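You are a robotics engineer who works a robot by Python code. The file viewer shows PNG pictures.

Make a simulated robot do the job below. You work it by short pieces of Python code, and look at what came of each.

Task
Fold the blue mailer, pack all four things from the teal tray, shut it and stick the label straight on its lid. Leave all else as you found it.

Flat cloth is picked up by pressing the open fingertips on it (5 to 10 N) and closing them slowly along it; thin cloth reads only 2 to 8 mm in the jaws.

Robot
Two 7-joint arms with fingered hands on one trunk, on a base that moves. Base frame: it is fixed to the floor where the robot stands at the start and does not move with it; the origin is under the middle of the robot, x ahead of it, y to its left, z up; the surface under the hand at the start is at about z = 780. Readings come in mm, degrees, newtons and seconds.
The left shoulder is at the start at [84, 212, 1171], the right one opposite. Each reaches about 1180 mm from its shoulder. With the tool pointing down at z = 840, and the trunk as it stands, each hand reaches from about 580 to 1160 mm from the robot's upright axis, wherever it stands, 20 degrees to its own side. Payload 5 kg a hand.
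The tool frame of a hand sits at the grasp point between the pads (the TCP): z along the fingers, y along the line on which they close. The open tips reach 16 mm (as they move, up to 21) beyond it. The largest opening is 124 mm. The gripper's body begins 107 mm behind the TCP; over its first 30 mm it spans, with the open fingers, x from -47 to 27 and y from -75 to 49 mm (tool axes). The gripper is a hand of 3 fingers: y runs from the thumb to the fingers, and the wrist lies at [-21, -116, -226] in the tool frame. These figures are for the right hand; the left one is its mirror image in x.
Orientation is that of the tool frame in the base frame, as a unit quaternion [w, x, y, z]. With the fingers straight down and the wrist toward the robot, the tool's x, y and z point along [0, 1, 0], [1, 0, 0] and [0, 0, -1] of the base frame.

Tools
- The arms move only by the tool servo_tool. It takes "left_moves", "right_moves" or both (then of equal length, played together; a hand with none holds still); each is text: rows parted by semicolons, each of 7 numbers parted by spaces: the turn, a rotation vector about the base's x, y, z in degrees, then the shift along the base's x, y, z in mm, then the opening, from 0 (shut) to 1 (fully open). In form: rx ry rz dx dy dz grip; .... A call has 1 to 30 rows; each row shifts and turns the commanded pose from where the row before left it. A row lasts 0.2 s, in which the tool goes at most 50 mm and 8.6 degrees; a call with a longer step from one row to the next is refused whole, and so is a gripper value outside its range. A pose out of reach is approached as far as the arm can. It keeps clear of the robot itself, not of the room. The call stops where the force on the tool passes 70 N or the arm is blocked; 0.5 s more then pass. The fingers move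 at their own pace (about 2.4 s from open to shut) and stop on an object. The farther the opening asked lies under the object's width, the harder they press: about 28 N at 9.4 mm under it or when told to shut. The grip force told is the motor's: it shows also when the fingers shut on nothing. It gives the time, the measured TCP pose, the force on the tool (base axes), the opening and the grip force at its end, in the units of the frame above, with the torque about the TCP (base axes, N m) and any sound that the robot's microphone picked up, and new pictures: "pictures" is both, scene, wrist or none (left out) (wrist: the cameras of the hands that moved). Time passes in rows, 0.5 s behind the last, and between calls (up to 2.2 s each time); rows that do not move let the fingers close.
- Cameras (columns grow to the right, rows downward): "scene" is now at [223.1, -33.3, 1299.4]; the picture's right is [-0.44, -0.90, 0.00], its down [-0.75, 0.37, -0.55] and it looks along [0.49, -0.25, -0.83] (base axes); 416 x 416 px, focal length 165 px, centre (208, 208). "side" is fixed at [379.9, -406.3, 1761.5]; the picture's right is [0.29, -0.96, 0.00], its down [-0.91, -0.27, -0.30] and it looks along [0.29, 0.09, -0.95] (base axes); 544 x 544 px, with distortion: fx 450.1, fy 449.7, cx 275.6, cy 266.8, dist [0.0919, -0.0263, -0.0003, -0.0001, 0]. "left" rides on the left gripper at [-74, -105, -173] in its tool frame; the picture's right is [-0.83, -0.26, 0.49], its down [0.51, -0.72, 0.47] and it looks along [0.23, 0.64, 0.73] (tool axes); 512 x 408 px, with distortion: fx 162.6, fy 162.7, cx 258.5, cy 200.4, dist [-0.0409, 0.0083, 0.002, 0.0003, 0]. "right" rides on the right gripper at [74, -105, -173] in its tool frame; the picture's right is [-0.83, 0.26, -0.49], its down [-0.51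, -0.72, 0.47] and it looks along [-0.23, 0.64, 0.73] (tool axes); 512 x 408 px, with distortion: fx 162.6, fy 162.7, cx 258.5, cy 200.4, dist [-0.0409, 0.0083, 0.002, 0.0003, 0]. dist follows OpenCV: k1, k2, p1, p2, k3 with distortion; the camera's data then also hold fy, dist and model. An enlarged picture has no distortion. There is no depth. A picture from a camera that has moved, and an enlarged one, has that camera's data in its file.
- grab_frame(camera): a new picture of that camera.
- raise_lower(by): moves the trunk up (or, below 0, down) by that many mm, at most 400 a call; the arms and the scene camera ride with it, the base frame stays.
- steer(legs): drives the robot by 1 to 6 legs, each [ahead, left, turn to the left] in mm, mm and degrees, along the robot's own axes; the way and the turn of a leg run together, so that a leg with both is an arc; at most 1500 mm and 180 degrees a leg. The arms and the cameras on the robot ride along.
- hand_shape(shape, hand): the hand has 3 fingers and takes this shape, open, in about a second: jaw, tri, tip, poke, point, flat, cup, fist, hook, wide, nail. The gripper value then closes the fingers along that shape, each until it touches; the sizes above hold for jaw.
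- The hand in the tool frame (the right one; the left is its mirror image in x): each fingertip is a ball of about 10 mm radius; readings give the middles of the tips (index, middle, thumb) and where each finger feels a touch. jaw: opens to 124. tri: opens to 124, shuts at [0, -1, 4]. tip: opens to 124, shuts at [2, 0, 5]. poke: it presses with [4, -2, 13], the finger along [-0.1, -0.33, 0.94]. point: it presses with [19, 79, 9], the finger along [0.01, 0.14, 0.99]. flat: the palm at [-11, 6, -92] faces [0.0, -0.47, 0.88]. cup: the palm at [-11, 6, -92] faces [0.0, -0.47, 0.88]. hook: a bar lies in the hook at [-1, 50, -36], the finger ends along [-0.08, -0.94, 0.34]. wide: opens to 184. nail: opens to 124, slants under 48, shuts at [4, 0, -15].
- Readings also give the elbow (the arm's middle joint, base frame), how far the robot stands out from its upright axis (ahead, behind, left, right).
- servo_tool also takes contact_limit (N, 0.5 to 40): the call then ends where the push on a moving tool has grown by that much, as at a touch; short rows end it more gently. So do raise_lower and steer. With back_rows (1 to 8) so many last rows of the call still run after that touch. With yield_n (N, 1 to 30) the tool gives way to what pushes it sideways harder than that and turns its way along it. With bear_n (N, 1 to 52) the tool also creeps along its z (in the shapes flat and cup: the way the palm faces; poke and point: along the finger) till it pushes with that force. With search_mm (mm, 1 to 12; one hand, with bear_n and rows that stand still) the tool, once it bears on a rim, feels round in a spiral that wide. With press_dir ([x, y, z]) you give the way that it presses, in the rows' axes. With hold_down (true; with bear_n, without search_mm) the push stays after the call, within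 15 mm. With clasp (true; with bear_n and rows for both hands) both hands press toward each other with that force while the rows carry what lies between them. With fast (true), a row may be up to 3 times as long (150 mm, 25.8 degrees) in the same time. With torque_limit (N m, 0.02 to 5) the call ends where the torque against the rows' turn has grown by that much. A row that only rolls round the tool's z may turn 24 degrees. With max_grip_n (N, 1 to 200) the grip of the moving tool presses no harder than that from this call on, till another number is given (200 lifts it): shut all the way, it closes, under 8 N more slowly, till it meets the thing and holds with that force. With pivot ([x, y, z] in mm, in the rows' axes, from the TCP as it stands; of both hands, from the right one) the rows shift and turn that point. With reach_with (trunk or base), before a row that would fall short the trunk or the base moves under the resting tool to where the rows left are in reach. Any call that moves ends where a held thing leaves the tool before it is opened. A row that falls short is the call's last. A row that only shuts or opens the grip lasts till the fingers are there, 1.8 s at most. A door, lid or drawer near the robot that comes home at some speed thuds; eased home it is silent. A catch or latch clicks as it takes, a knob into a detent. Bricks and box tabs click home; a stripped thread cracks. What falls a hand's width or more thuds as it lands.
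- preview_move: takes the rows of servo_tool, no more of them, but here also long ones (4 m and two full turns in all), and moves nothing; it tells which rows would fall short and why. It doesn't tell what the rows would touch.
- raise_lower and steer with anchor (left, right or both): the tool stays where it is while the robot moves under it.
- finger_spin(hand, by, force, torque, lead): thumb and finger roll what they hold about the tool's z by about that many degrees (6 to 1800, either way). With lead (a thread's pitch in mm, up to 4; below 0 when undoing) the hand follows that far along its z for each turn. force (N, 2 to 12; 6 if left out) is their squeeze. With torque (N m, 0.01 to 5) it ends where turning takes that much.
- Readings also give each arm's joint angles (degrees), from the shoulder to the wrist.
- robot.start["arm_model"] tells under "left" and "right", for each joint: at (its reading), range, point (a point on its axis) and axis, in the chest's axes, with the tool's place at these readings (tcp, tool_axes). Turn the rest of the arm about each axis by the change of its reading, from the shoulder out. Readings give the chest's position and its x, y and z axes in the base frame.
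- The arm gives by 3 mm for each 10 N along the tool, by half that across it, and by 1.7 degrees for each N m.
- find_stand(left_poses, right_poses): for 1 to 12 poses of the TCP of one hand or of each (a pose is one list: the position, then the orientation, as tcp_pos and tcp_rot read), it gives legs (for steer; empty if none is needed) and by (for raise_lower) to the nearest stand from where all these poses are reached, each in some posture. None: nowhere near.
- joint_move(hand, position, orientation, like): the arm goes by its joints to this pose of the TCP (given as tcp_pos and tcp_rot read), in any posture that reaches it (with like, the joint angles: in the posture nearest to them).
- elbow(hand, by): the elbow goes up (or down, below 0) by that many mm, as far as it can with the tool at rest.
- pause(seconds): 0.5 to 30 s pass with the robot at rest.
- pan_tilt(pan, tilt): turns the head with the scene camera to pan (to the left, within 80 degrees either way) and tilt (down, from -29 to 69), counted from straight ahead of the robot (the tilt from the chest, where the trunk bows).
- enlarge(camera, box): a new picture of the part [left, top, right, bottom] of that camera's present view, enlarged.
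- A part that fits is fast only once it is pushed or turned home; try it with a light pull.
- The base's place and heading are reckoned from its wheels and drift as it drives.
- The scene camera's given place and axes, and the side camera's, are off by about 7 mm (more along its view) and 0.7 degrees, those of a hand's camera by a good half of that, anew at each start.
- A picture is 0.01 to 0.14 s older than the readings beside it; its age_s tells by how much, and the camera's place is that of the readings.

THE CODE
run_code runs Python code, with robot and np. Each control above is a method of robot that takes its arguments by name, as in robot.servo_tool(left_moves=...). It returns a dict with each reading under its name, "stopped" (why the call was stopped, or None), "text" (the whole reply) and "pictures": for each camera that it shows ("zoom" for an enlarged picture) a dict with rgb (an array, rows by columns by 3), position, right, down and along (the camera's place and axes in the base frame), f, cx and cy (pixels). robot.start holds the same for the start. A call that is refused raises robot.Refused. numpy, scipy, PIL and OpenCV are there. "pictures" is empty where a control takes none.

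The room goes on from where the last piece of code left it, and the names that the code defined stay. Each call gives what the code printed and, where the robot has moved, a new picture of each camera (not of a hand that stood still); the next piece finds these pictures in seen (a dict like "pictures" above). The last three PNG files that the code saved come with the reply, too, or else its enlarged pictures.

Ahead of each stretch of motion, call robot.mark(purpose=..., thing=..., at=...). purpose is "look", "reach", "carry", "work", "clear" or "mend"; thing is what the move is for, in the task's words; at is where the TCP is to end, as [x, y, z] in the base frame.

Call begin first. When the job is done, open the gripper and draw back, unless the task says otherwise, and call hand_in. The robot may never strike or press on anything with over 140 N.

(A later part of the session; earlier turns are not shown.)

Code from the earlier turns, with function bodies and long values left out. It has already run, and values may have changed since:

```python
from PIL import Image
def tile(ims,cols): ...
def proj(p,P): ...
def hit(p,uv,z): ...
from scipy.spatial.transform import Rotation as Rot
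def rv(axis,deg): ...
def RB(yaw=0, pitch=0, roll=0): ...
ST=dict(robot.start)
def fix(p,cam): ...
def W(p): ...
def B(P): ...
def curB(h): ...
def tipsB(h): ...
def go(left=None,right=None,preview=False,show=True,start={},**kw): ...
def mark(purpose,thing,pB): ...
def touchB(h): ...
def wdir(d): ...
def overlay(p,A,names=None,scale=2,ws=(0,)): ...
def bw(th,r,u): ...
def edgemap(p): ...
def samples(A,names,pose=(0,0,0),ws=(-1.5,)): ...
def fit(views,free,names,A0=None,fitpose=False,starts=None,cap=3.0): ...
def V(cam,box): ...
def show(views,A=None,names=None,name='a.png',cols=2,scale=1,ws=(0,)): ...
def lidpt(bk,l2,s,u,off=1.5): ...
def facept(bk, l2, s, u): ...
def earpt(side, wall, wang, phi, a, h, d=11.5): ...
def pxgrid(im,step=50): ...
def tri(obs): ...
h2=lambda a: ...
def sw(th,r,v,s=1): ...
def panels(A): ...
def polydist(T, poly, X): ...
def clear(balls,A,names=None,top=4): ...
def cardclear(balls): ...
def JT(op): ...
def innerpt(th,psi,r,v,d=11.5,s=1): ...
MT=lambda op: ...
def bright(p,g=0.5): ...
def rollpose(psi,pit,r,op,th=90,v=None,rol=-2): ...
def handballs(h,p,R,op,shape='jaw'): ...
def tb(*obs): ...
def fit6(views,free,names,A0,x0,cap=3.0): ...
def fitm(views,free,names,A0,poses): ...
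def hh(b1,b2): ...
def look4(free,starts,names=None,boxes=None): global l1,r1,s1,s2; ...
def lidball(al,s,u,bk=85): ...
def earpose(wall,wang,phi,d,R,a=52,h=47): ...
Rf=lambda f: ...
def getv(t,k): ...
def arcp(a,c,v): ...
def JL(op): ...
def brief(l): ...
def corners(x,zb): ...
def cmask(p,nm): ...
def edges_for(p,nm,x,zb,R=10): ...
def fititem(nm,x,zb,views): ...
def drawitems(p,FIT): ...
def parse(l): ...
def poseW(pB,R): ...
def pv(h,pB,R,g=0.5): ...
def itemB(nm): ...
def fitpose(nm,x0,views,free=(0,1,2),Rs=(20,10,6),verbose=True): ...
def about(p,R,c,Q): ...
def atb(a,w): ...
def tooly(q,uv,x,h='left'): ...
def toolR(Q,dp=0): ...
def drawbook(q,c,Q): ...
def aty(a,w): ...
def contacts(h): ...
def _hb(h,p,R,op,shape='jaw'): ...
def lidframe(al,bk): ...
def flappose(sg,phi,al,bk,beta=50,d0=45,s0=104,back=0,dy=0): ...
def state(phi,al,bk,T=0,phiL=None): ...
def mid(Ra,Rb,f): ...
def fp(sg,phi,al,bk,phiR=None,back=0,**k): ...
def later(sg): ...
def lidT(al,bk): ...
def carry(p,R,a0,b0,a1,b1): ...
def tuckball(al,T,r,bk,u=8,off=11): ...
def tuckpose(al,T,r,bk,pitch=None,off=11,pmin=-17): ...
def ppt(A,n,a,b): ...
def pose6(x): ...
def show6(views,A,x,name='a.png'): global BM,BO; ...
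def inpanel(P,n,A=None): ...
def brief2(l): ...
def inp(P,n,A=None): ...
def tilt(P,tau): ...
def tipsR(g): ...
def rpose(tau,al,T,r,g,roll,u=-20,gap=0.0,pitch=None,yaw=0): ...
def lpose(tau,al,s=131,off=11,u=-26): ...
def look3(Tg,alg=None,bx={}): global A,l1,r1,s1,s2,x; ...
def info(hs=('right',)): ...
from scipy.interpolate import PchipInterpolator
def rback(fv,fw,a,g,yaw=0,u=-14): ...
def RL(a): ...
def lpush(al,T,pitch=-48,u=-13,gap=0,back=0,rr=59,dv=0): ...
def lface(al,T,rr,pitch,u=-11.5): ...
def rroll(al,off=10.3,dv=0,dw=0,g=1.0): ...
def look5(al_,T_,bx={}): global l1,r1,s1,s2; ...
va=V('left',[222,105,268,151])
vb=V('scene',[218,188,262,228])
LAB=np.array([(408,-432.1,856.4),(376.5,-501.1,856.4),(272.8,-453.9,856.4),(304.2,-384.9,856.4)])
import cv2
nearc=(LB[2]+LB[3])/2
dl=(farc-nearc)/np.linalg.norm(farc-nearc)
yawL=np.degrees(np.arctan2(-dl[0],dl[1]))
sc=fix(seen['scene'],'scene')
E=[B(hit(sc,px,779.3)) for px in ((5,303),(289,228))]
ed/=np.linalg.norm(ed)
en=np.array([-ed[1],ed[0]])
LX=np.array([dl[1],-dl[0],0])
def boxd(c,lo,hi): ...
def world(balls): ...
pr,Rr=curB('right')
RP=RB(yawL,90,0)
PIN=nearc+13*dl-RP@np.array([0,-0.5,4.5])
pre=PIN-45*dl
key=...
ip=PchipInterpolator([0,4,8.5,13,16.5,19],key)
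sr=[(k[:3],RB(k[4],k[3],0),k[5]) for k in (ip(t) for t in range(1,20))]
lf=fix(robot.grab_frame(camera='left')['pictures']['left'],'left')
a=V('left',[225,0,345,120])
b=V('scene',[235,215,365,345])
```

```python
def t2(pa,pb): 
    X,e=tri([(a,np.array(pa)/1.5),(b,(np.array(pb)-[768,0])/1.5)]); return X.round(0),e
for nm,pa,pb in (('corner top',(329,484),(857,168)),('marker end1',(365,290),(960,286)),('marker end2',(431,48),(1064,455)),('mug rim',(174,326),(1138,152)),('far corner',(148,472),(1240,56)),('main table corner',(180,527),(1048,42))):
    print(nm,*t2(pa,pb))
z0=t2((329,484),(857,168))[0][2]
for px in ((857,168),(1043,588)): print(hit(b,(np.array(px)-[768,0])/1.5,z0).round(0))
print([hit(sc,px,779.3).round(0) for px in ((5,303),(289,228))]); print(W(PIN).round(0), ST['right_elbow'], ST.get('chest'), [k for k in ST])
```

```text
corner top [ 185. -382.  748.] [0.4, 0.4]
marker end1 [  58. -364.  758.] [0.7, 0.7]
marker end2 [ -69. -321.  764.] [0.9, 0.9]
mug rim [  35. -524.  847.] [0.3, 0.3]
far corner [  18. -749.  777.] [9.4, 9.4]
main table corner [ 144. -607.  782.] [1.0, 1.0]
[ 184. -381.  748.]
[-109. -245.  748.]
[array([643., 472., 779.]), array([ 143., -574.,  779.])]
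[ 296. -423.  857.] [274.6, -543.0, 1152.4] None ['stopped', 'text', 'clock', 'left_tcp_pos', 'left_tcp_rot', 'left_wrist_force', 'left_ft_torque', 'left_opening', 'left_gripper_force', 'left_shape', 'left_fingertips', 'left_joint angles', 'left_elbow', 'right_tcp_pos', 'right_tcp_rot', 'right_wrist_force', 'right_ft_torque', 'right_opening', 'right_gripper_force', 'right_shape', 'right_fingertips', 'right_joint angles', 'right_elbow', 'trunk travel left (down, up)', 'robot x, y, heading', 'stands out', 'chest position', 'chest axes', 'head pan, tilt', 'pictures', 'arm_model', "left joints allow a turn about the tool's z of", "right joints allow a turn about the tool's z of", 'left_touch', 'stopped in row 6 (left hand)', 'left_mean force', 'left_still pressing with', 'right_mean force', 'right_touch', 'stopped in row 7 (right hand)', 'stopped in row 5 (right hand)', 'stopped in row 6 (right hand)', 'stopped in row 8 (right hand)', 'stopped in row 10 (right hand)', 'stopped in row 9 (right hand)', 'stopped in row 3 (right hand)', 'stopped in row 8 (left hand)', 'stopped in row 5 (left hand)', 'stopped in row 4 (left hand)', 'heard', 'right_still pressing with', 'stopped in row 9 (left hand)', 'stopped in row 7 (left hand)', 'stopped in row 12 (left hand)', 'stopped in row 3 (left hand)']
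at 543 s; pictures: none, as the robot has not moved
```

```python
bar=[tri([(va,pa),(vb,pb)]) for pa,pb in (((226,158),(149,291)),((222,176),(149,293)))]
print([( np.round([(B(X)-nearc)@LX,(B(X)-nearc)@dl,B(X)[2]],1),e) for X,e in bar])
for px in ((148,282),(347,232)): X=B(hit(vb,px,855.5)); print(np.round([(X-nearc)@LX,(X-nearc)@dl],1))
SC=np.array([184,-381.]); se=np.array([-0.907,0.421]); sn=np.array([0.421,0.907])
def world(balls):
    out={}
    for nm,c,r in balls:
        q=np.array([(c-nearc)@LX,(c-nearc)@dl,c[2]]); t=np.array([0,(c[:2]-E[0][:2])@en,c[2]]); w=W(c); s=np.array([(w[:2]-SC)@se,(w[:2]-SC)@sn,w[2]])
        for k,d in (('table',boxd(t,(-1,0,-50),(1,900,-3))),('disp',boxd(q,(-60,30,-3),(60,150,73))),('label',boxd(q,(-38,0,73.5),(38,114,74.5))),('box',boxd(c,(-121,-84,-3),(121,82,79.5))),('side',boxd(s,(0,-500,600),(900,0,750)))):
            if k not in out or d-r<out[k][0]: out[k]=(int(round(float(d-r))),nm)
    return out
PSI=38; RP=RB(yawL-PSI,85,0); zh=RP[:,2]*[1,1,0]; zh/=np.linalg.norm(zh)
PIN=nearc+14*dl-RP@np.array([0,-0.5,4.5]); pre=PIN-42*zh; print(PIN,pre,RP.round(2))
print('pinch',world(handballs('left',PIN,RP,28)),'wrist',W(PIN+RP@np.array([21,-116,-226])).round(0),W(pre+RP@np.array([21,-116,-226])).round(0),ST['stands out'])
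pl,Rl=curB('left'); print(np.degrees(Rot.from_matrix(RP@Rl.T).magnitude()))
key=np.array([list(pl)+[0,0.9],[0,-180,166,0.26,0.7],[170,-200,150,0.62,0.45],list(pre-16*zh+[-42,-8,28])+[0.92,0.27],list(pre-9*zh+[-6,0,4])+[1,0.23],list(pre)+[1,0.23]])
ip=PchipInterpolator([0,4.5,9.5,14.5,17.5,19],key)
sl=[(k[:3],mid(Rl,RP,k[3]),k[4]) for k in (ip(t) for t in range(1,20))]
br=handballs('right',*curB('right'),108)
for p,R,g in sl: bl=handballs('left',p,R,124*g); print(p.round(0),world(bl),hh(bl,br)[0][0])
r=go(left=sl+[(PIN,RP,0.23)],preview=True)
```

```text
[(array([-50. ,  23.8,  71.3]), [0.7, 0.7]), (array([-48.6,  27.7,  68.7]), [3.9, 3.9])]
[-49.6  26.7]
[50.  26.1]
[ 380.55924265 -148.93932186   75.00383231] [ 363.39397942 -187.27147205   75.00383231] [[-0.91  0.04  0.41]
 [ 0.41  0.08  0.91]
 [ 0.    1.   -0.09]]
pinch {'table': (28, 'wrist'), 'disp': (9, 'thumb'), 'label': (14, 'index'), 'box': (234, 'palm'), 'side': (44, 'cam')} wrist [ 209. -203.  761.] [ 190. -166.  761.] [787.0, 260.0, 640.0, 539.0]
92.37903625886175
[ -99. -162.  162.] {'table': (148, 'thumb'), 'disp': (347, 'middle'), 'label': (368, 'middle'), 'box': (100, 'middle'), 'side': (494, 'index')} 89.5
[ -72. -168.  164.] {'table': (145, 'thumb'), 'disp': (331, 'middle'), 'label': (351, 'middle'), 'box': (103, 'thumb'), 'side': (474, 'index')} 91.2
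[ -44. -173.  165.] {'table': (142, 'thumb'), 'disp': (310, 'index'), 'label': (331, 'index'), 'box': (105, 'thumb'), 'side': (454, 'index')} 91.6
[ -15. -178.  166.] {'table': (139, 'thumb'), 'disp': (289, 'index'), 'label': (309, 'index'), 'box': (108, 'thumb'), 'side': (433, 'index')} 94.6
[  16. -182.  166.] {'table': (135, 'thumb'), 'disp': (266, 'index'), 'label': (286, 'index'), 'box': (110, 'thumb'), 'side': (411, 'index')} 94.9
[  49. -187.  164.] {'table': (130, 'thumb'), 'disp': (242, 'index'), 'label': (262, 'index'), 'box': (112, 'thumb'), 'side': (388, 'index')} 100.1
[  84. -191.  161.] {'table': (124, 'thumb'), 'disp': (217, 'index'), 'label': (236, 'index'), 'box': (113, 'thumb'), 'side': (363, 'index')} 111.3
[ 120. -195.  157.] {'table': (119, 'thumb'), 'disp': (192, 'index'), 'label': (210, 'index'), 'box': (115, 'thumb'), 'side': (337, 'index')} 127.3
[ 154. -199.  152.] {'table': (113, 'thumb'), 'disp': (167, 'index'), 'label': (184, 'index'), 'box': (116, 'thumb'), 'side': (313, 'index')} 146.2
[ 186. -201.  147.] {'table': (108, 'thumb'), 'disp': (146, 'index'), 'label': (160, 'index'), 'box': (124, 'thumb'), 'side': (289, 'index')} 166.5
[ 219. -204.  139.] {'table': (99, 'thumb'), 'disp': (123, 'index'), 'label': (134, 'index'), 'box': (141, 'thumb'), 'side': (254, 'thumb')} 190.9
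[ 251. -207.  129.] {'table': (88, 'thumb'), 'disp': (95, 'thumb'), 'label': (107, 'index'), 'box': (164, 'thumb'), 'side': (219, 'thumb')} 217.0
[ 281. -209.  118.] {'table': (77, 'thumb'), 'disp': (72, 'thumb'), 'label': (77, 'thumb'), 'box': (189, 'thumb'), 'side': (187, 'thumb')} 242.6
[ 305. -210.  108.] {'table': (66, 'thumb'), 'disp': (60, 'thumb'), 'label': (54, 'thumb'), 'box': (207, 'middle'), 'side': (160, 'thumb')} 265.1
[ 323. -209.   99.] {'table': (57, 'thumb'), 'disp': (56, 'thumb'), 'label': (40, 'thumb'), 'box': (218, 'middle'), 'side': (133, 'cam')} 282.3
[ 338. -205.   89.] {'table': (46, 'thumb'), 'disp': (53, 'thumb'), 'label': (30, 'thumb'), 'box': (226, 'middle'), 'side': (107, 'cam')} 296.1
[ 349. -198.   82.] {'table': (38, 'thumb'), 'disp': (46, 'middle'), 'label': (25, 'thumb'), 'box': (231, 'middle'), 'side': (88, 'cam')} 306.8
[ 358. -193.   77.] {'table': (33, 'thumb'), 'disp': (41, 'middle'), 'label': (20, 'middle'), 'box': (236, 'middle'), 'side': (77, 'cam')} 313.9
[ 363. -187.   75.] {'table': (30, 'thumb'), 'disp': (36, 'middle'), 'label': (16, 'middle'), 'box': (239, 'middle'), 'side': (69, 'cam')} 318.0
20 rows; every row is in reach
left fingertips at the last pose, as now bent (base frame): [[297.0, -435.0, 921.0], [318.0, -424.0, 922.0], [298.0, -420.0, 789.0]]
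at 543 s; pictures: scene, side
```

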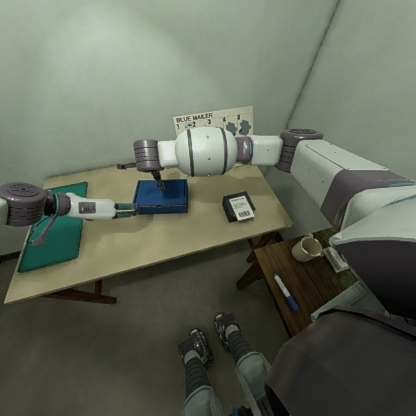

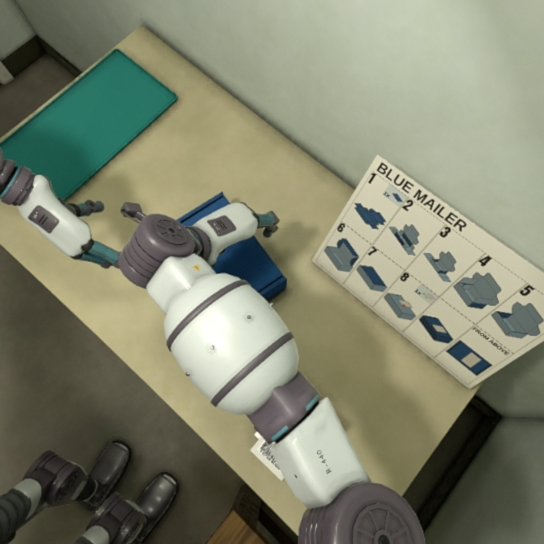

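```python
PIN=nearc+12*dl-RP@np.array([0,-0.5,4.5])
mark('reach','label',PIN)
r=go(left=sl,max_grip_n=12)
print(ST['left_elbow'],ST['chest position'])
```

```text
t 548.2 stopped: None
  | left joints allow a turn about the tool's z of: [250.0, -10.0]
left tcpB [ 363.7 -185.8   74.4] err [ 0.4  1.5 -0.6] 0.3deg F [0.3 0.5 1. ] T [ 0.06 -0.01  0.01] open 28.8 gf 0.1
   tips [[375.4, -183.2, 98.3], [352.8, -173.6, 97.6], [364.9, -183.9, 49.2]] tool [[-9.6, 24.4, 5.1], [15.0, 23.7, 4.6], [-0.2, -24.9, 4.4]]
   q [9.2, 7.8, -56.2, 92.1, 9.3, 41.0, -12.7] elbowB [  13. -755.   76.]
[51.6, 242.8, 858.5] [9.5, -2.0, 1340.3]
at 548 s; pictures: scene, left, side
```

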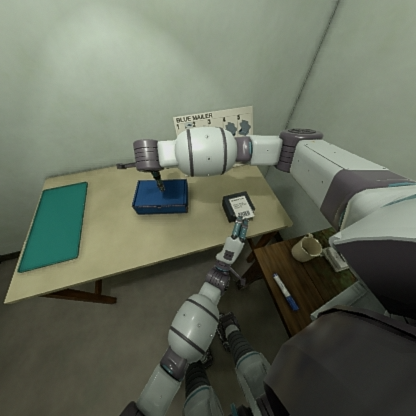

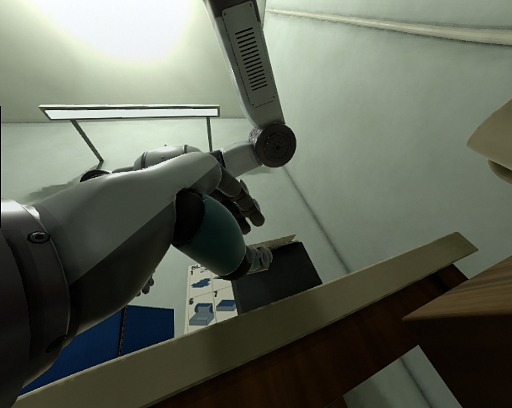

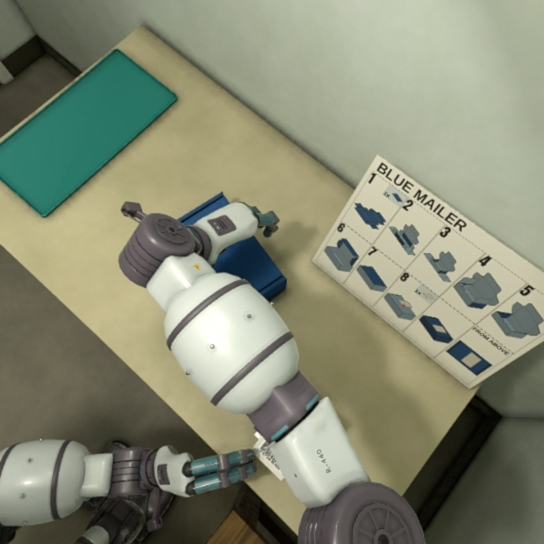

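```python
va=V('left',[225,200,325,290]); vb=V('scene',[218,190,268,240]); vd=V('side',[215,415,305,505])
def dots(p,X,col=(255,0,0),g=0.7):
    im=np.ascontiguousarray(np.asarray(bright(p,g)['rgb'])).copy()
    for q in proj(p,np.array(X)): cv2.circle(im,(int(round(q[0])),int(round(q[1]))),3,col,1)
    return im
X=list(LAB)+[W(nearc),W(nearc+25*dl+50*LX+[0,0,-1]),W(nearc+25*dl-50*LX+[0,0,-1])]+[W(t) for t in tipsB('left')]
Image.fromarray(tile([dots(p,X) for p in (va,vb,vd)],3)).save('a.png')
```

```text
at 548 s; pictures: a.png
```

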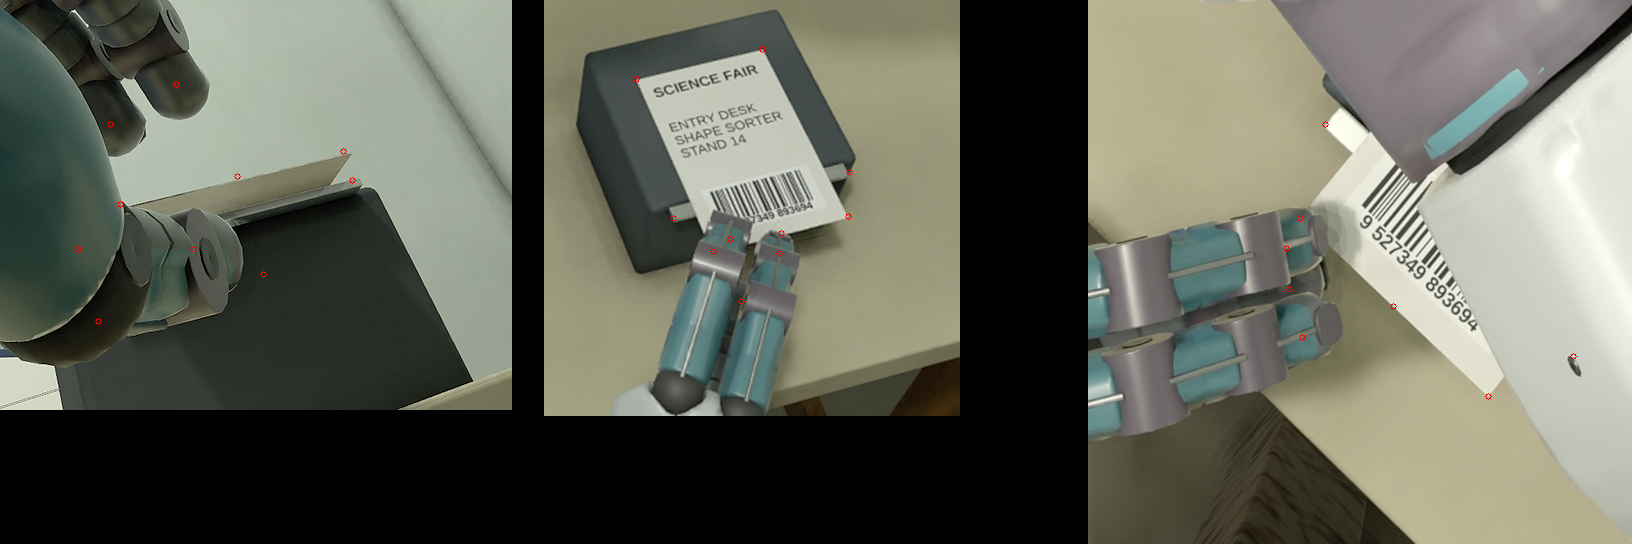

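```python
pl,Rl=curB('left'); PIN2=PIN+np.array([0,0,-0.8])
sl=[(pl+(PIN2-pl)*f,RP,g) for f,g in ((0.3,0.21),(0.62,0.18),(0.88,0.15),(1,0.12),(1,0.0),(1,0.0))]
r=go(left=sl,max_grip_n=12)
print(contacts('left'),touchB('left'))
for t in tipsB('left'): print(np.round([(t-nearc)@LX,(t-nearc)@dl,t[2]],1))
va=V('left',[215,180,315,270]); vb=V('scene',[218,188,268,238]); vd=V('side',[215,415,305,505])
Image.fromarray(tile([dots(p,LAB) for p in (va,vb,vd)],3)).save('a.png')
```

```text
t 550.9 stopped: None
  | left_mean force: [0.07, -0.58, 1.43]
  | left_touch: [[-9.2, 1.5, 4.9], [16.6, 0.5, 5.7], [-0.2, 0.4, 1.3]]
  | right_mean force: [0.16, -0.24, 0.01]
  | left joints allow a turn about the tool's z of: [260.0, -10.0]
left tcpB [ 383.2 -150.7   72.4] err [ 2.1  0.2 -1.8] 0.4deg F [0.1 0.6 2.3] T [ 0.03  0.03 -0.02] open 0.0 gf 12.0
   tips [[394.2, -150.5, 79.9], [370.6, -139.3, 80.3], [383.4, -148.4, 63.3]] tool [[-10.0, 7.9, 4.0], [16.1, 8.3, 4.7], [0.7, -8.9, 3.0]]
   q [11.6, 3.8, -55.9, 87.8, 9.2, 40.7, -12.8] elbowB [  36. -723.   74.]
[array([ 0.8, -6.4,  0.9]), array([ 0.5, -7.8,  1. ]), array([-0.9,  9.3, -1.7])] [array([ 393.6, -149.8,   73.5]), array([ 370.3, -138.8,   72.4]), array([ 383.9, -149.6,   72.7])]
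[10.1  5.8 79.9]
[-10.1  22.3  80.3]
[ 0.2 10.4 63.3]
at 551 s; pictures: scene, left, side, a.png
```

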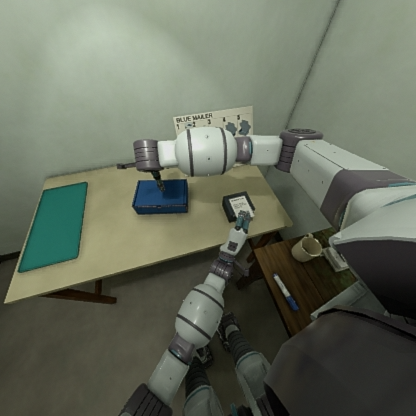

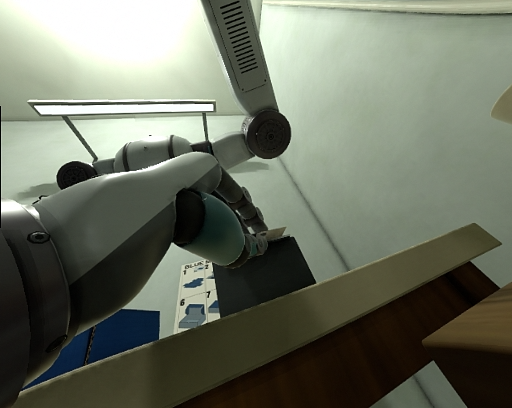

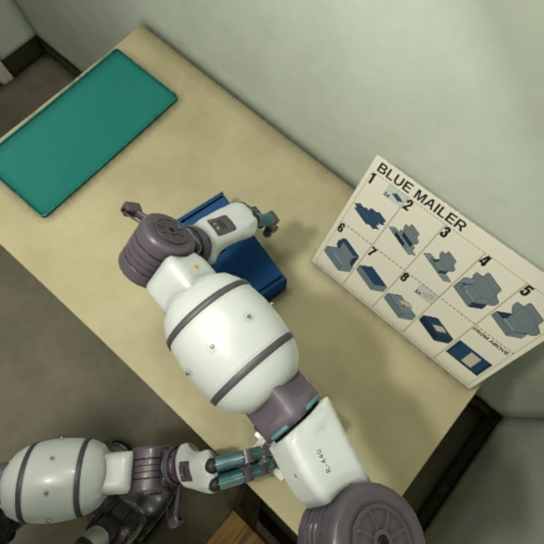

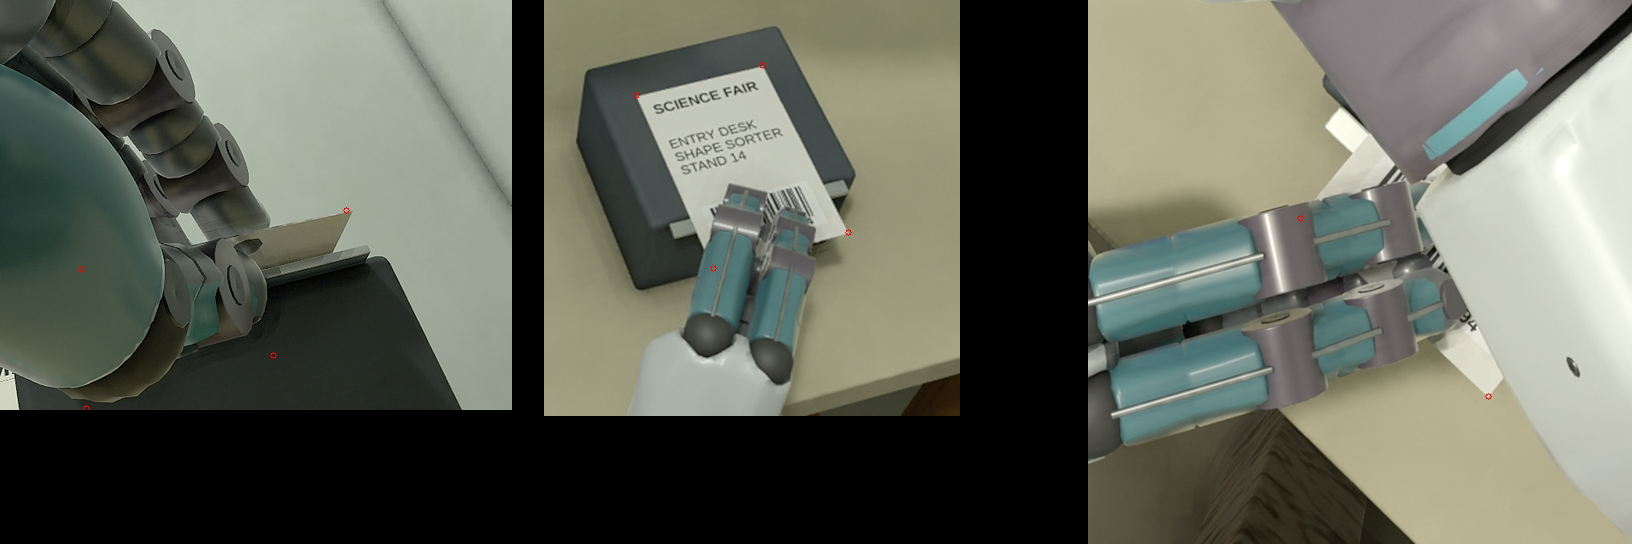

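```python
pl,Rl=curB('left'); LT=(np.array([B(x) for x in LAB])+[0,0,-1.2]-pl)@Rl; print(LT.round(1))
sl=[(pl-dl*b_+np.array([du,0,h_]),Rl,0.0) for b_,h_,du in ((2,3,0),(5,7,0),(9,13,0),(13,21,-1),(17,31,-4),(20,42,-10))]
mark('carry','label',sl[-1][0])
r=go(left=sl,contact_limit=10)
print(contacts('left'))
pl,Rl=curB('left'); X=[W(pl+Rl@q) for q in LT]
va=V('left',[215,190,315,280]); vb=V('scene',[213,183,273,243]); vd=V('side',[200,415,300,515]); vr=V('right',[330,320,450,408])
Image.fromarray(tile([dots(p,X) for p in (va,vb,vd,vr)],2)).save('a.png')
```

```text
[[ 94.1   5.8  60.8]
 [ 34.    9.7 106.9]
 [-35.5   1.9  16.9]
 [ 24.5  -2.  -29.1]]
t 553.3 stopped: None
  | left_touch: [[-8.0, 0.5, 4.2], [15.4, -1.1, 3.1], [-0.1, 0.2, 2.8]]
  | left joints allow a turn about the tool's z of: [250.0, -10.0]
left tcpB [ 375.6 -171.2  116.7] err [-2.3 -1.1  2.3] 0.2deg F [ 0.3 -0.8  0.6] T [ 0.02  0.   -0.03] open 0.0 gf 11.6
   tips [[386.7, -170.9, 124.2], [364.3, -161.0, 122.8], [377.0, -170.0, 108.2]] tool [[-10.0, 7.9, 4.0], [14.5, 6.5, 4.2], [-0.8, -8.3, 2.4]]
   q [8.9, 5.9, -55.5, 96.5, 9.1, 35.2, -13.8] elbowB [  31. -754.   77.]
[array([ 2. , -7.4,  0.2]), array([ 0.9, -7.6, -1.1]), array([0.7, 8.5, 0.4])]
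at 553 s; pictures: scene, left, side, a.png
```

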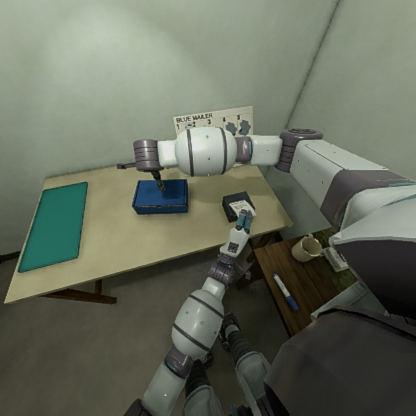

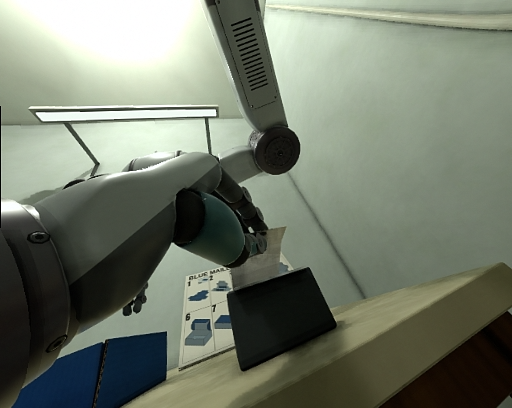

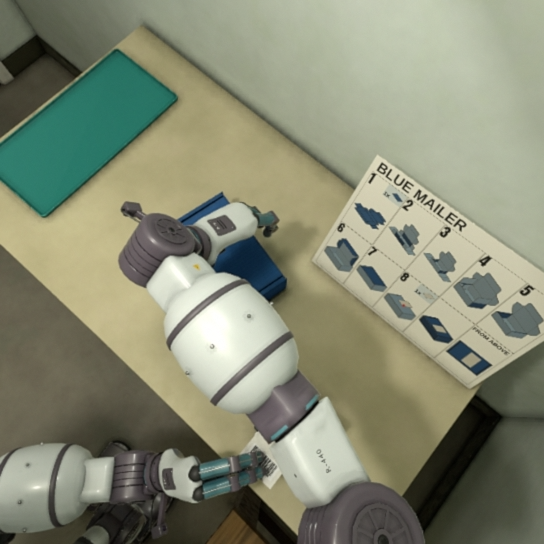

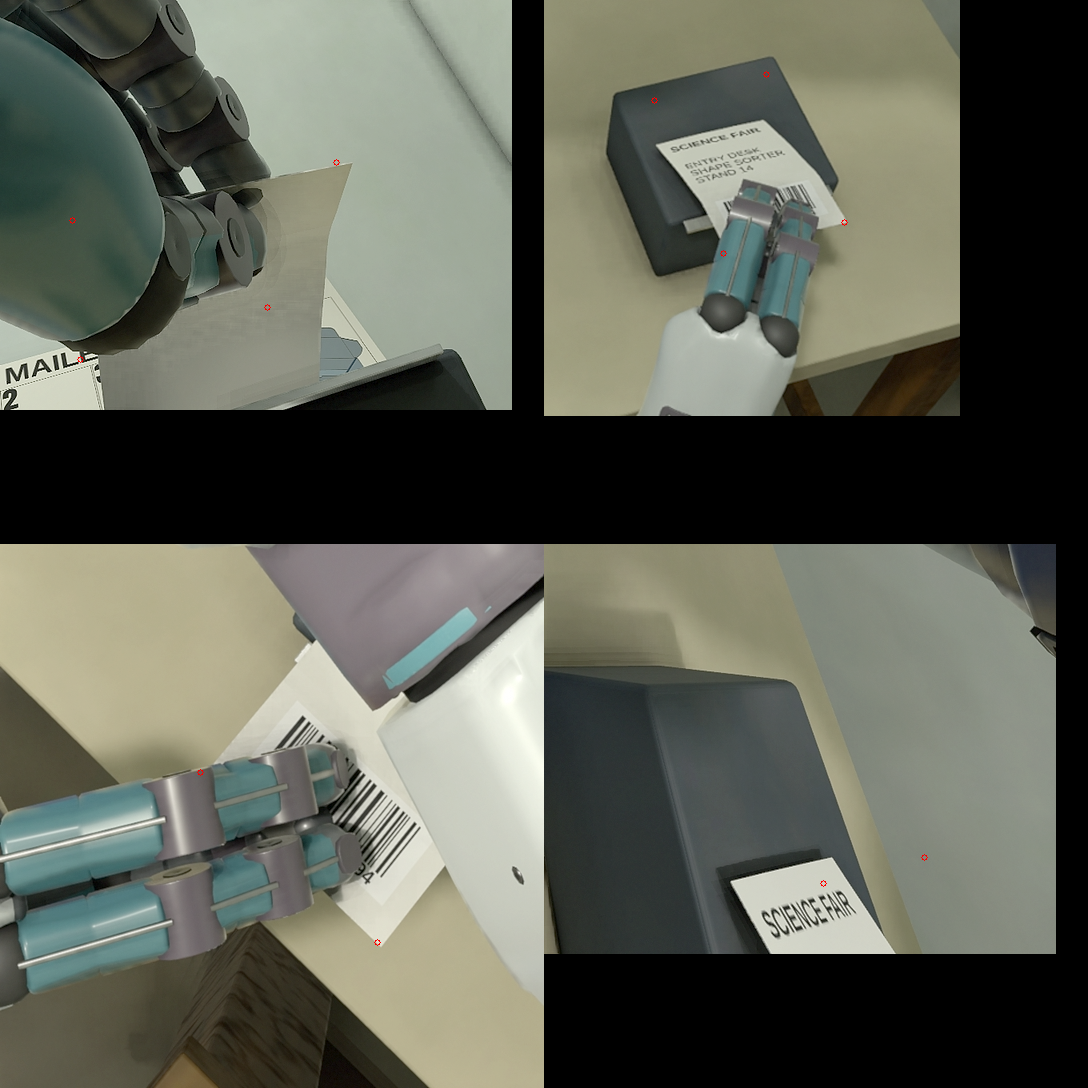

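```python
obs={'FL':[(vb,(112,144)),(vr,(187,336))],'FR':[(vb,(219,120)),(vr,(288,313))],'NR':[(va,(352,163)),(vb,(301,224)),(vd,(379,402))]}
Q={}
for k,o in obs.items():
    X,e=tri(o); Q[k]=B(X); q=Q[k]-pl; print(k,Q[k].round(1),e,'rel L',np.round([q@LX,q@dl,q[2]],1),'tool',(q@Rl).round(1))
print(np.linalg.norm(Q['FL']-Q['FR']),np.linalg.norm(Q['NR']-Q['FR']))
d=Q['FR']-Q['FL']; print('far edge yaw',np.degrees(np.arctan2(d[1],d[0])),'roll',np.degrees(np.arcsin(d[2]/np.linalg.norm(d))), yawL)
a=V('left',[222,215,302,295]); b=V('scene',[222,192,262,226]); c=V('right',[355,360,425,408])
Image.fromarray(tile([np.asarray(bright(p,0.7)['rgb']) for p in (a,b,c)],3)).save('a.png')
```

```text
FL [318.6 -84.4  80.5] [1.0, 1.0] rel L [-34.5  97.9 -36.2] tool [ 87.2 -30.9  59.4]
FR [391.8 -67.   79.5] [1.3, 1.3] rel L [ 40.7  97.3 -37.2] tool [ 27.3 -27.9 104.8]
NR [ 417.2 -170.4  114.6] [1.7, 0.9, 0.8] rel L [40.6 -9.2 -2.1] tool [-37.8  -0.6  17.6]
75.25488629843028 112.12726920148182
far edge yaw 13.402717422274373 roll -0.7817681366354934 13.877007485266072
at 553 s; pictures: a.png
```

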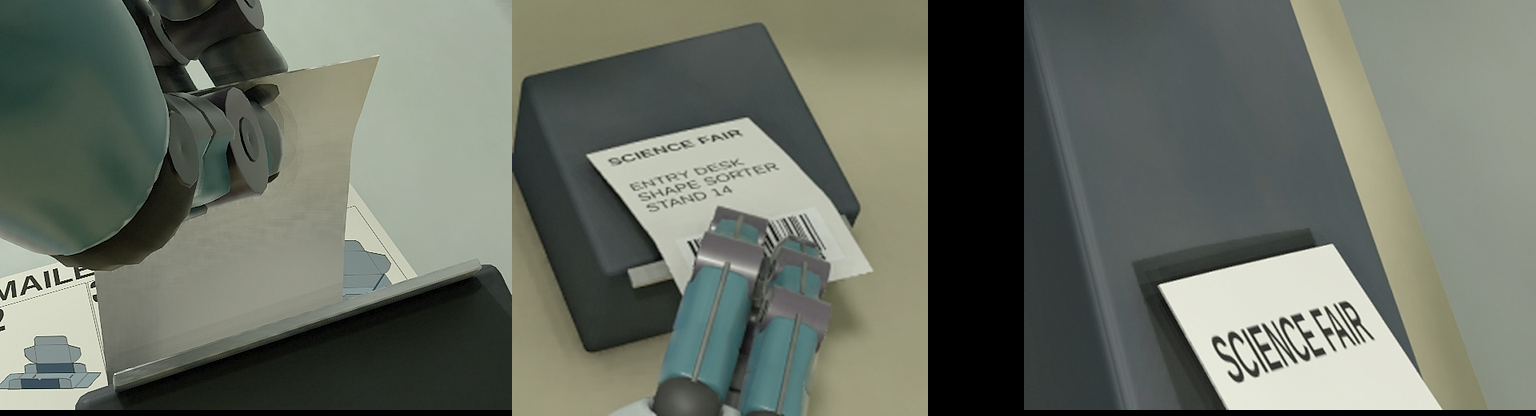

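```python
pl,Rl=curB('left'); yl=13.6; BETA=20
def Rpl(f): return rv([1,0,0],-BETA*f+1e-9)@rv([0,0,1],-yl*f+1e-9)@Rl
RPL=Rpl(1); print(RPL.round(2))
hov=np.array([17,-23,154.])
key=np.array([list(pl)+[0],[335,-166,142,0.25],[225,-125,165,0.72],[100,-62,166,1],[35,-30,158,1],list(hov)+[1]])
ip=PchipInterpolator([0,3.5,8,13,16.5,19],key)
sl=[(k[:3],Rpl(k[3]),0.0) for k in (ip(t) for t in range(1,20))]
pr,Rr=curB('right'); sb=np.array([17,82,148.]); RSB=RB(0,-20,0)
sr=[]
for i in range(1,20):
    f=min(1,i/12); f=f*f*(3-2*f); sr.append((pr+(sb-pr)*f,mid(Rr,RSB,f),max(0.04,0.84-0.07*i)))
for (p,R,g),(p2,R2,g2) in zip(sl,sr):
    bl=handballs('left',p,R,0); far=p+R@np.array([57,-28,82.])
    print(p.round(0),{k:v for k,v in world(bl).items() if k!='label'},'far',far.round(0),hh(bl,handballs('right',p2,R2,124*g2))[0][0])
low=np.array([17,-41,108.]); print(world(handballs('left',low,RPL,0)))
r=go(left=sl+[(low,RPL,0)],right=sr,preview=True)
```

```text
[[-0.79  0.05  0.61]
 [ 0.57  0.41  0.71]
 [-0.21  0.91 -0.35]]
[ 368. -171.  125.] {'table': (70, 'wrist'), 'disp': (44, 'thumb'), 'box': (243, 'middle'), 'side': (88, 'cam')} far [349. -76.  87.] 292.7
[ 356. -169.  132.] {'table': (73, 'wrist'), 'disp': (48, 'thumb'), 'box': (234, 'middle'), 'side': (107, 'cam')} far [339. -75.  92.] 282.2
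[ 343. -167.  139.] {'table': (73, 'wrist'), 'disp': (51, 'thumb'), 'box': (222, 'middle'), 'side': (128, 'cam')} far [327. -74.  97.] 272.3
[ 326. -164.  145.] {'table': (74, 'wrist'), 'disp': (53, 'thumb'), 'box': (209, 'middle'), 'side': (151, 'cam')} far [313. -72. 100.] 262.5
[ 304. -157.  152.] {'table': (73, 'wrist'), 'disp': (60, 'thumb'), 'box': (190, 'middle'), 'side': (179, 'cam')} far [293. -66. 103.] 248.0
[ 278. -147.  158.] {'table': (72, 'wrist'), 'disp': (74, 'thumb'), 'box': (167, 'thumb'), 'side': (211, 'cam')} far [270. -58. 106.] 231.1
[ 251. -136.  163.] {'table': (73, 'wrist'), 'disp': (92, 'thumb'), 'box': (142, 'thumb'), 'side': (242, 'cam')} far [245. -49. 107.] 214.9
[ 225. -125.  165.] {'table': (74, 'wrist'), 'disp': (109, 'thumb'), 'box': (119, 'thumb'), 'side': (269, 'cam')} far [221. -39. 107.] 202.4
[ 200. -113.  165.] {'table': (75, 'wrist'), 'disp': (126, 'thumb'), 'box': (98, 'thumb'), 'side': (294, 'cam')} far [198. -29. 105.] 190.6
[ 173. -100.  166.] {'table': (79, 'wrist'), 'disp': (145, 'thumb'), 'box': (78, 'thumb'), 'side': (320, 'cam')} far [173. -18. 103.] 175.9
[147. -87. 166.] {'table': (83, 'wrist'), 'disp': (164, 'thumb'), 'box': (65, 'thumb'), 'side': (345, 'cam')} far [149.  -6. 101.] 154.5
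[123. -74. 166.] {'table': (86, 'wrist'), 'disp': (183, 'thumb'), 'box': (61, 'thumb'), 'side': (370, 'cam')} far [125.   6. 100.] 131.8
[100. -62. 166.] {'table': (87, 'wrist'), 'disp': (201, 'thumb'), 'box': (60, 'thumb'), 'side': (391, 'cam')} far [103.  18. 100.] 110.7
[ 78. -51. 165.] {'table': (86, 'wrist'), 'disp': (218, 'index'), 'box': (59, 'thumb'), 'side': (410, 'cam')} far [81. 28. 98.] 90.8
[ 58. -41. 162.] {'table': (83, 'wrist'), 'disp': (235, 'index'), 'box': (56, 'thumb'), 'side': (428, 'cam')} far [61. 39. 96.] 73.3
[ 41. -33. 159.] {'table': (80, 'wrist'), 'disp': (249, 'index'), 'box': (53, 'thumb'), 'side': (443, 'cam')} far [44. 47. 93.] 61.4
[ 30. -28. 157.] {'table': (78, 'wrist'), 'disp': (259, 'index'), 'box': (51, 'thumb'), 'side': (452, 'cam')} far [33. 52. 91.] 55.7
[ 22. -25. 155.] {'table': (76, 'wrist'), 'disp': (266, 'index'), 'box': (49, 'thumb'), 'side': (460, 'cam')} far [25. 55. 89.] 52.6
[ 17. -23. 154.] {'table': (75, 'wrist'), 'disp': (270, 'index'), 'box': (48, 'thumb'), 'side': (464, 'cam')} far [20. 57. 88.] 51.9
{'table': (29, 'wrist'), 'disp': (259, 'index'), 'label': (289, 'index'), 'box': (2, 'thumb'), 'side': (449, 'cam')}
20 rows; every row is in reach
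left fingertips at the last pose, as now bent (base frame): [[604.0, -212.0, 897.0], [626.0, -206.0, 891.0], [607.0, -204.0, 881.0]]
right fingertips at the last pose, as now bent (base frame): [[755.0, -306.0, 905.0], [741.0, -326.0, 905.0], [659.0, -241.0, 948.0]]
at 553 s; pictures: scene, side
```

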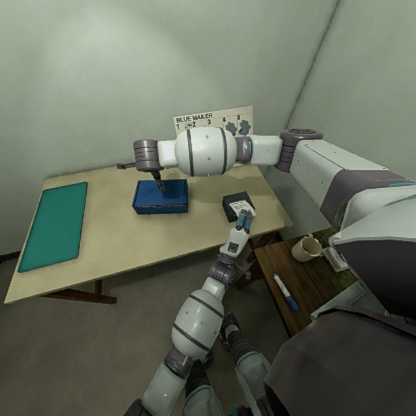

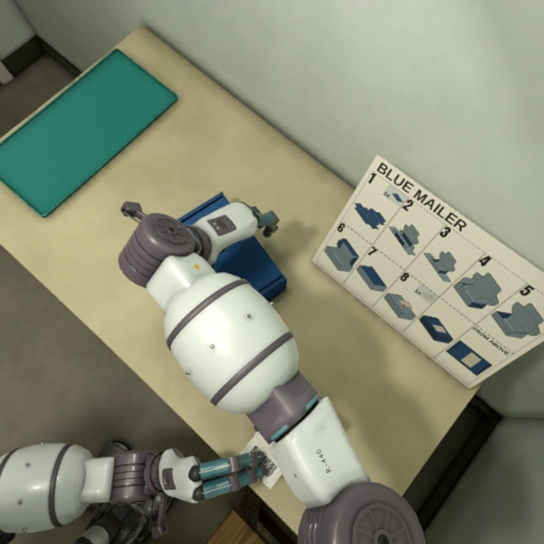

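```python
mark('carry','label',low)
r=go(left=sl,right=sr)
print(ST['left_elbow'])
pl,Rl=curB('left'); X=[W(pl+Rl@np.array(q)) for q in ([87.2,-30.9,59.4],[27.3,-27.9,104.8],[-37.8,-0.6,17.6],[22.3,-2.5,-28.4])]
va=V('left',[170,210,330,350]); vb=V('scene',[128,168,198,226]); vd=V('side',[165,185,305,325]); vr=V('right',[130,160,360,390])
Image.fromarray(tile([dots(p,X) for p in (va,vb,vd,vr)],2)).save('a.png')
```

```text
t 557.5 stopped: None
  | left_touch: [[-9.4, 0.7, 4.2], [15.0, -1.0, 4.2], [-0.2, 0.0, 3.2]]
  | left joints allow a turn about the tool's z of: [240.0, -210.0]
  | right joints allow a turn about the tool's z of: [110.0, -160.0]
left tcpB [ 17.5 -22.5 153.9] err [ 0.5  0.5 -0.1] 0.3deg F [ 0.2 -0.4  0.4] T [ 0.    0.01 -0.01] open 0.1 gf 11.7
   tips [[28.3, -22.2, 161.7], [8.9, -8.6, 155.3], [19.9, -24.0, 146.1]] tool [[-10.0, 7.9, 4.0], [14.5, 6.5, 4.2], [-1.2, -7.6, 3.2]]
   q [46.6, 38.2, -61.9, 95.5, 29.3, 25.8, 28.5] elbowB [-306. -619.  221.]
right tcpB [ 15.9  81.5 147.5] err [-1.1 -0.5 -0.5] 0.5deg F [0.2 0.1 0.6] T [-0.   -0.03  0.02] open 6.5 gf 0.0
   tips [[8.0, 91.1, 138.3], [30.1, 90.8, 139.0], [15.7, 67.1, 149.3]] tool [[7.9, 12.2, 5.5], [-14.2, 11.6, 4.9], [0.2, -14.1, 3.1]]
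   q [80.9, 31.4, -71.1, 88.3, 51.5, -89.8, 76.0] elbowB [461. -88. 383.]
[356.3, 408.4, 1003.4]
at 558 s; pictures: scene, right, left, side, a.png
```

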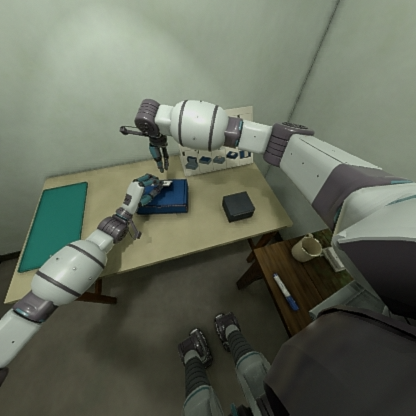

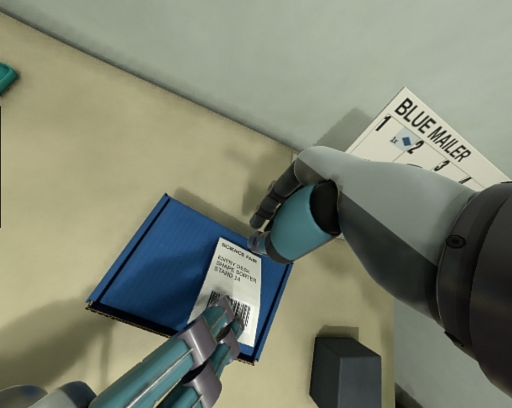

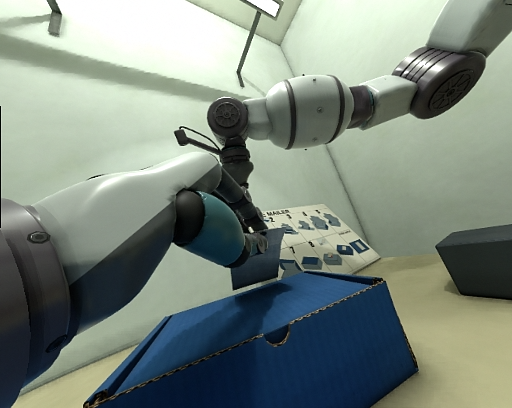

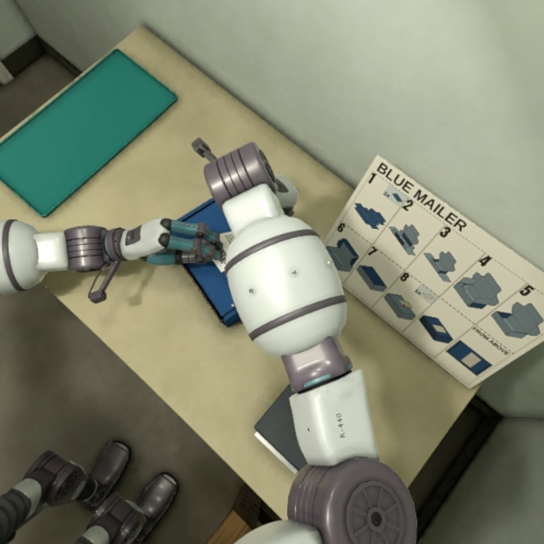

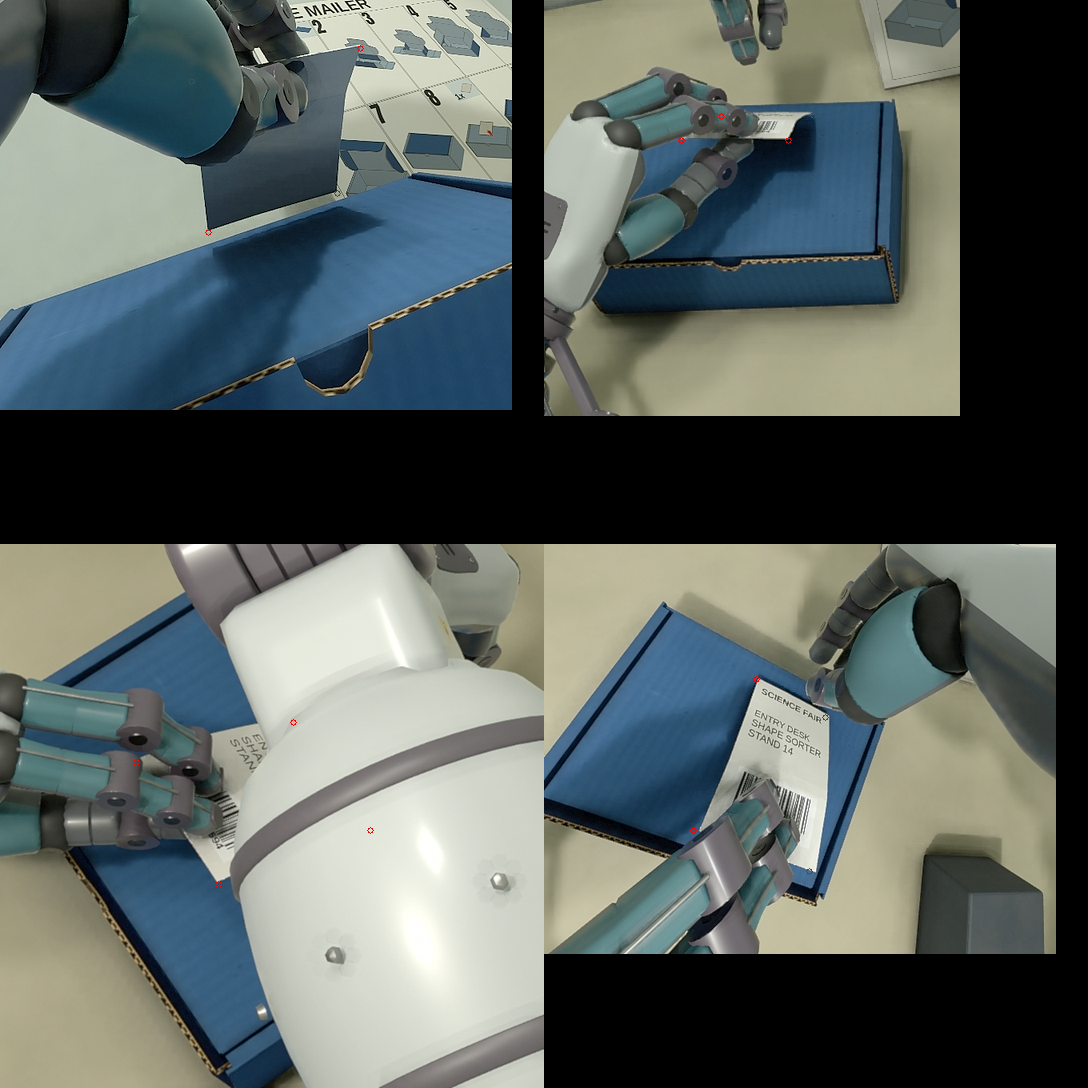

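```python
vr=V('right',[195,225,305,335]); vr2=V('right',[75,180,305,375]); va=V('left',[215,220,305,300])
def up(p,k=1.5,g=0.7): 
    im=np.asarray(bright(p,g)['rgb']); return cv2.resize(im,None,fx=k,fy=k,interpolation=cv2.INTER_CUBIC)
Image.fromarray(np.hstack([up(vr),up(va)])).save('a.png'); Image.fromarray(up(vr2,2.5)).save('b.png')
```

```text
at 558 s; pictures: a.png, b.png
```

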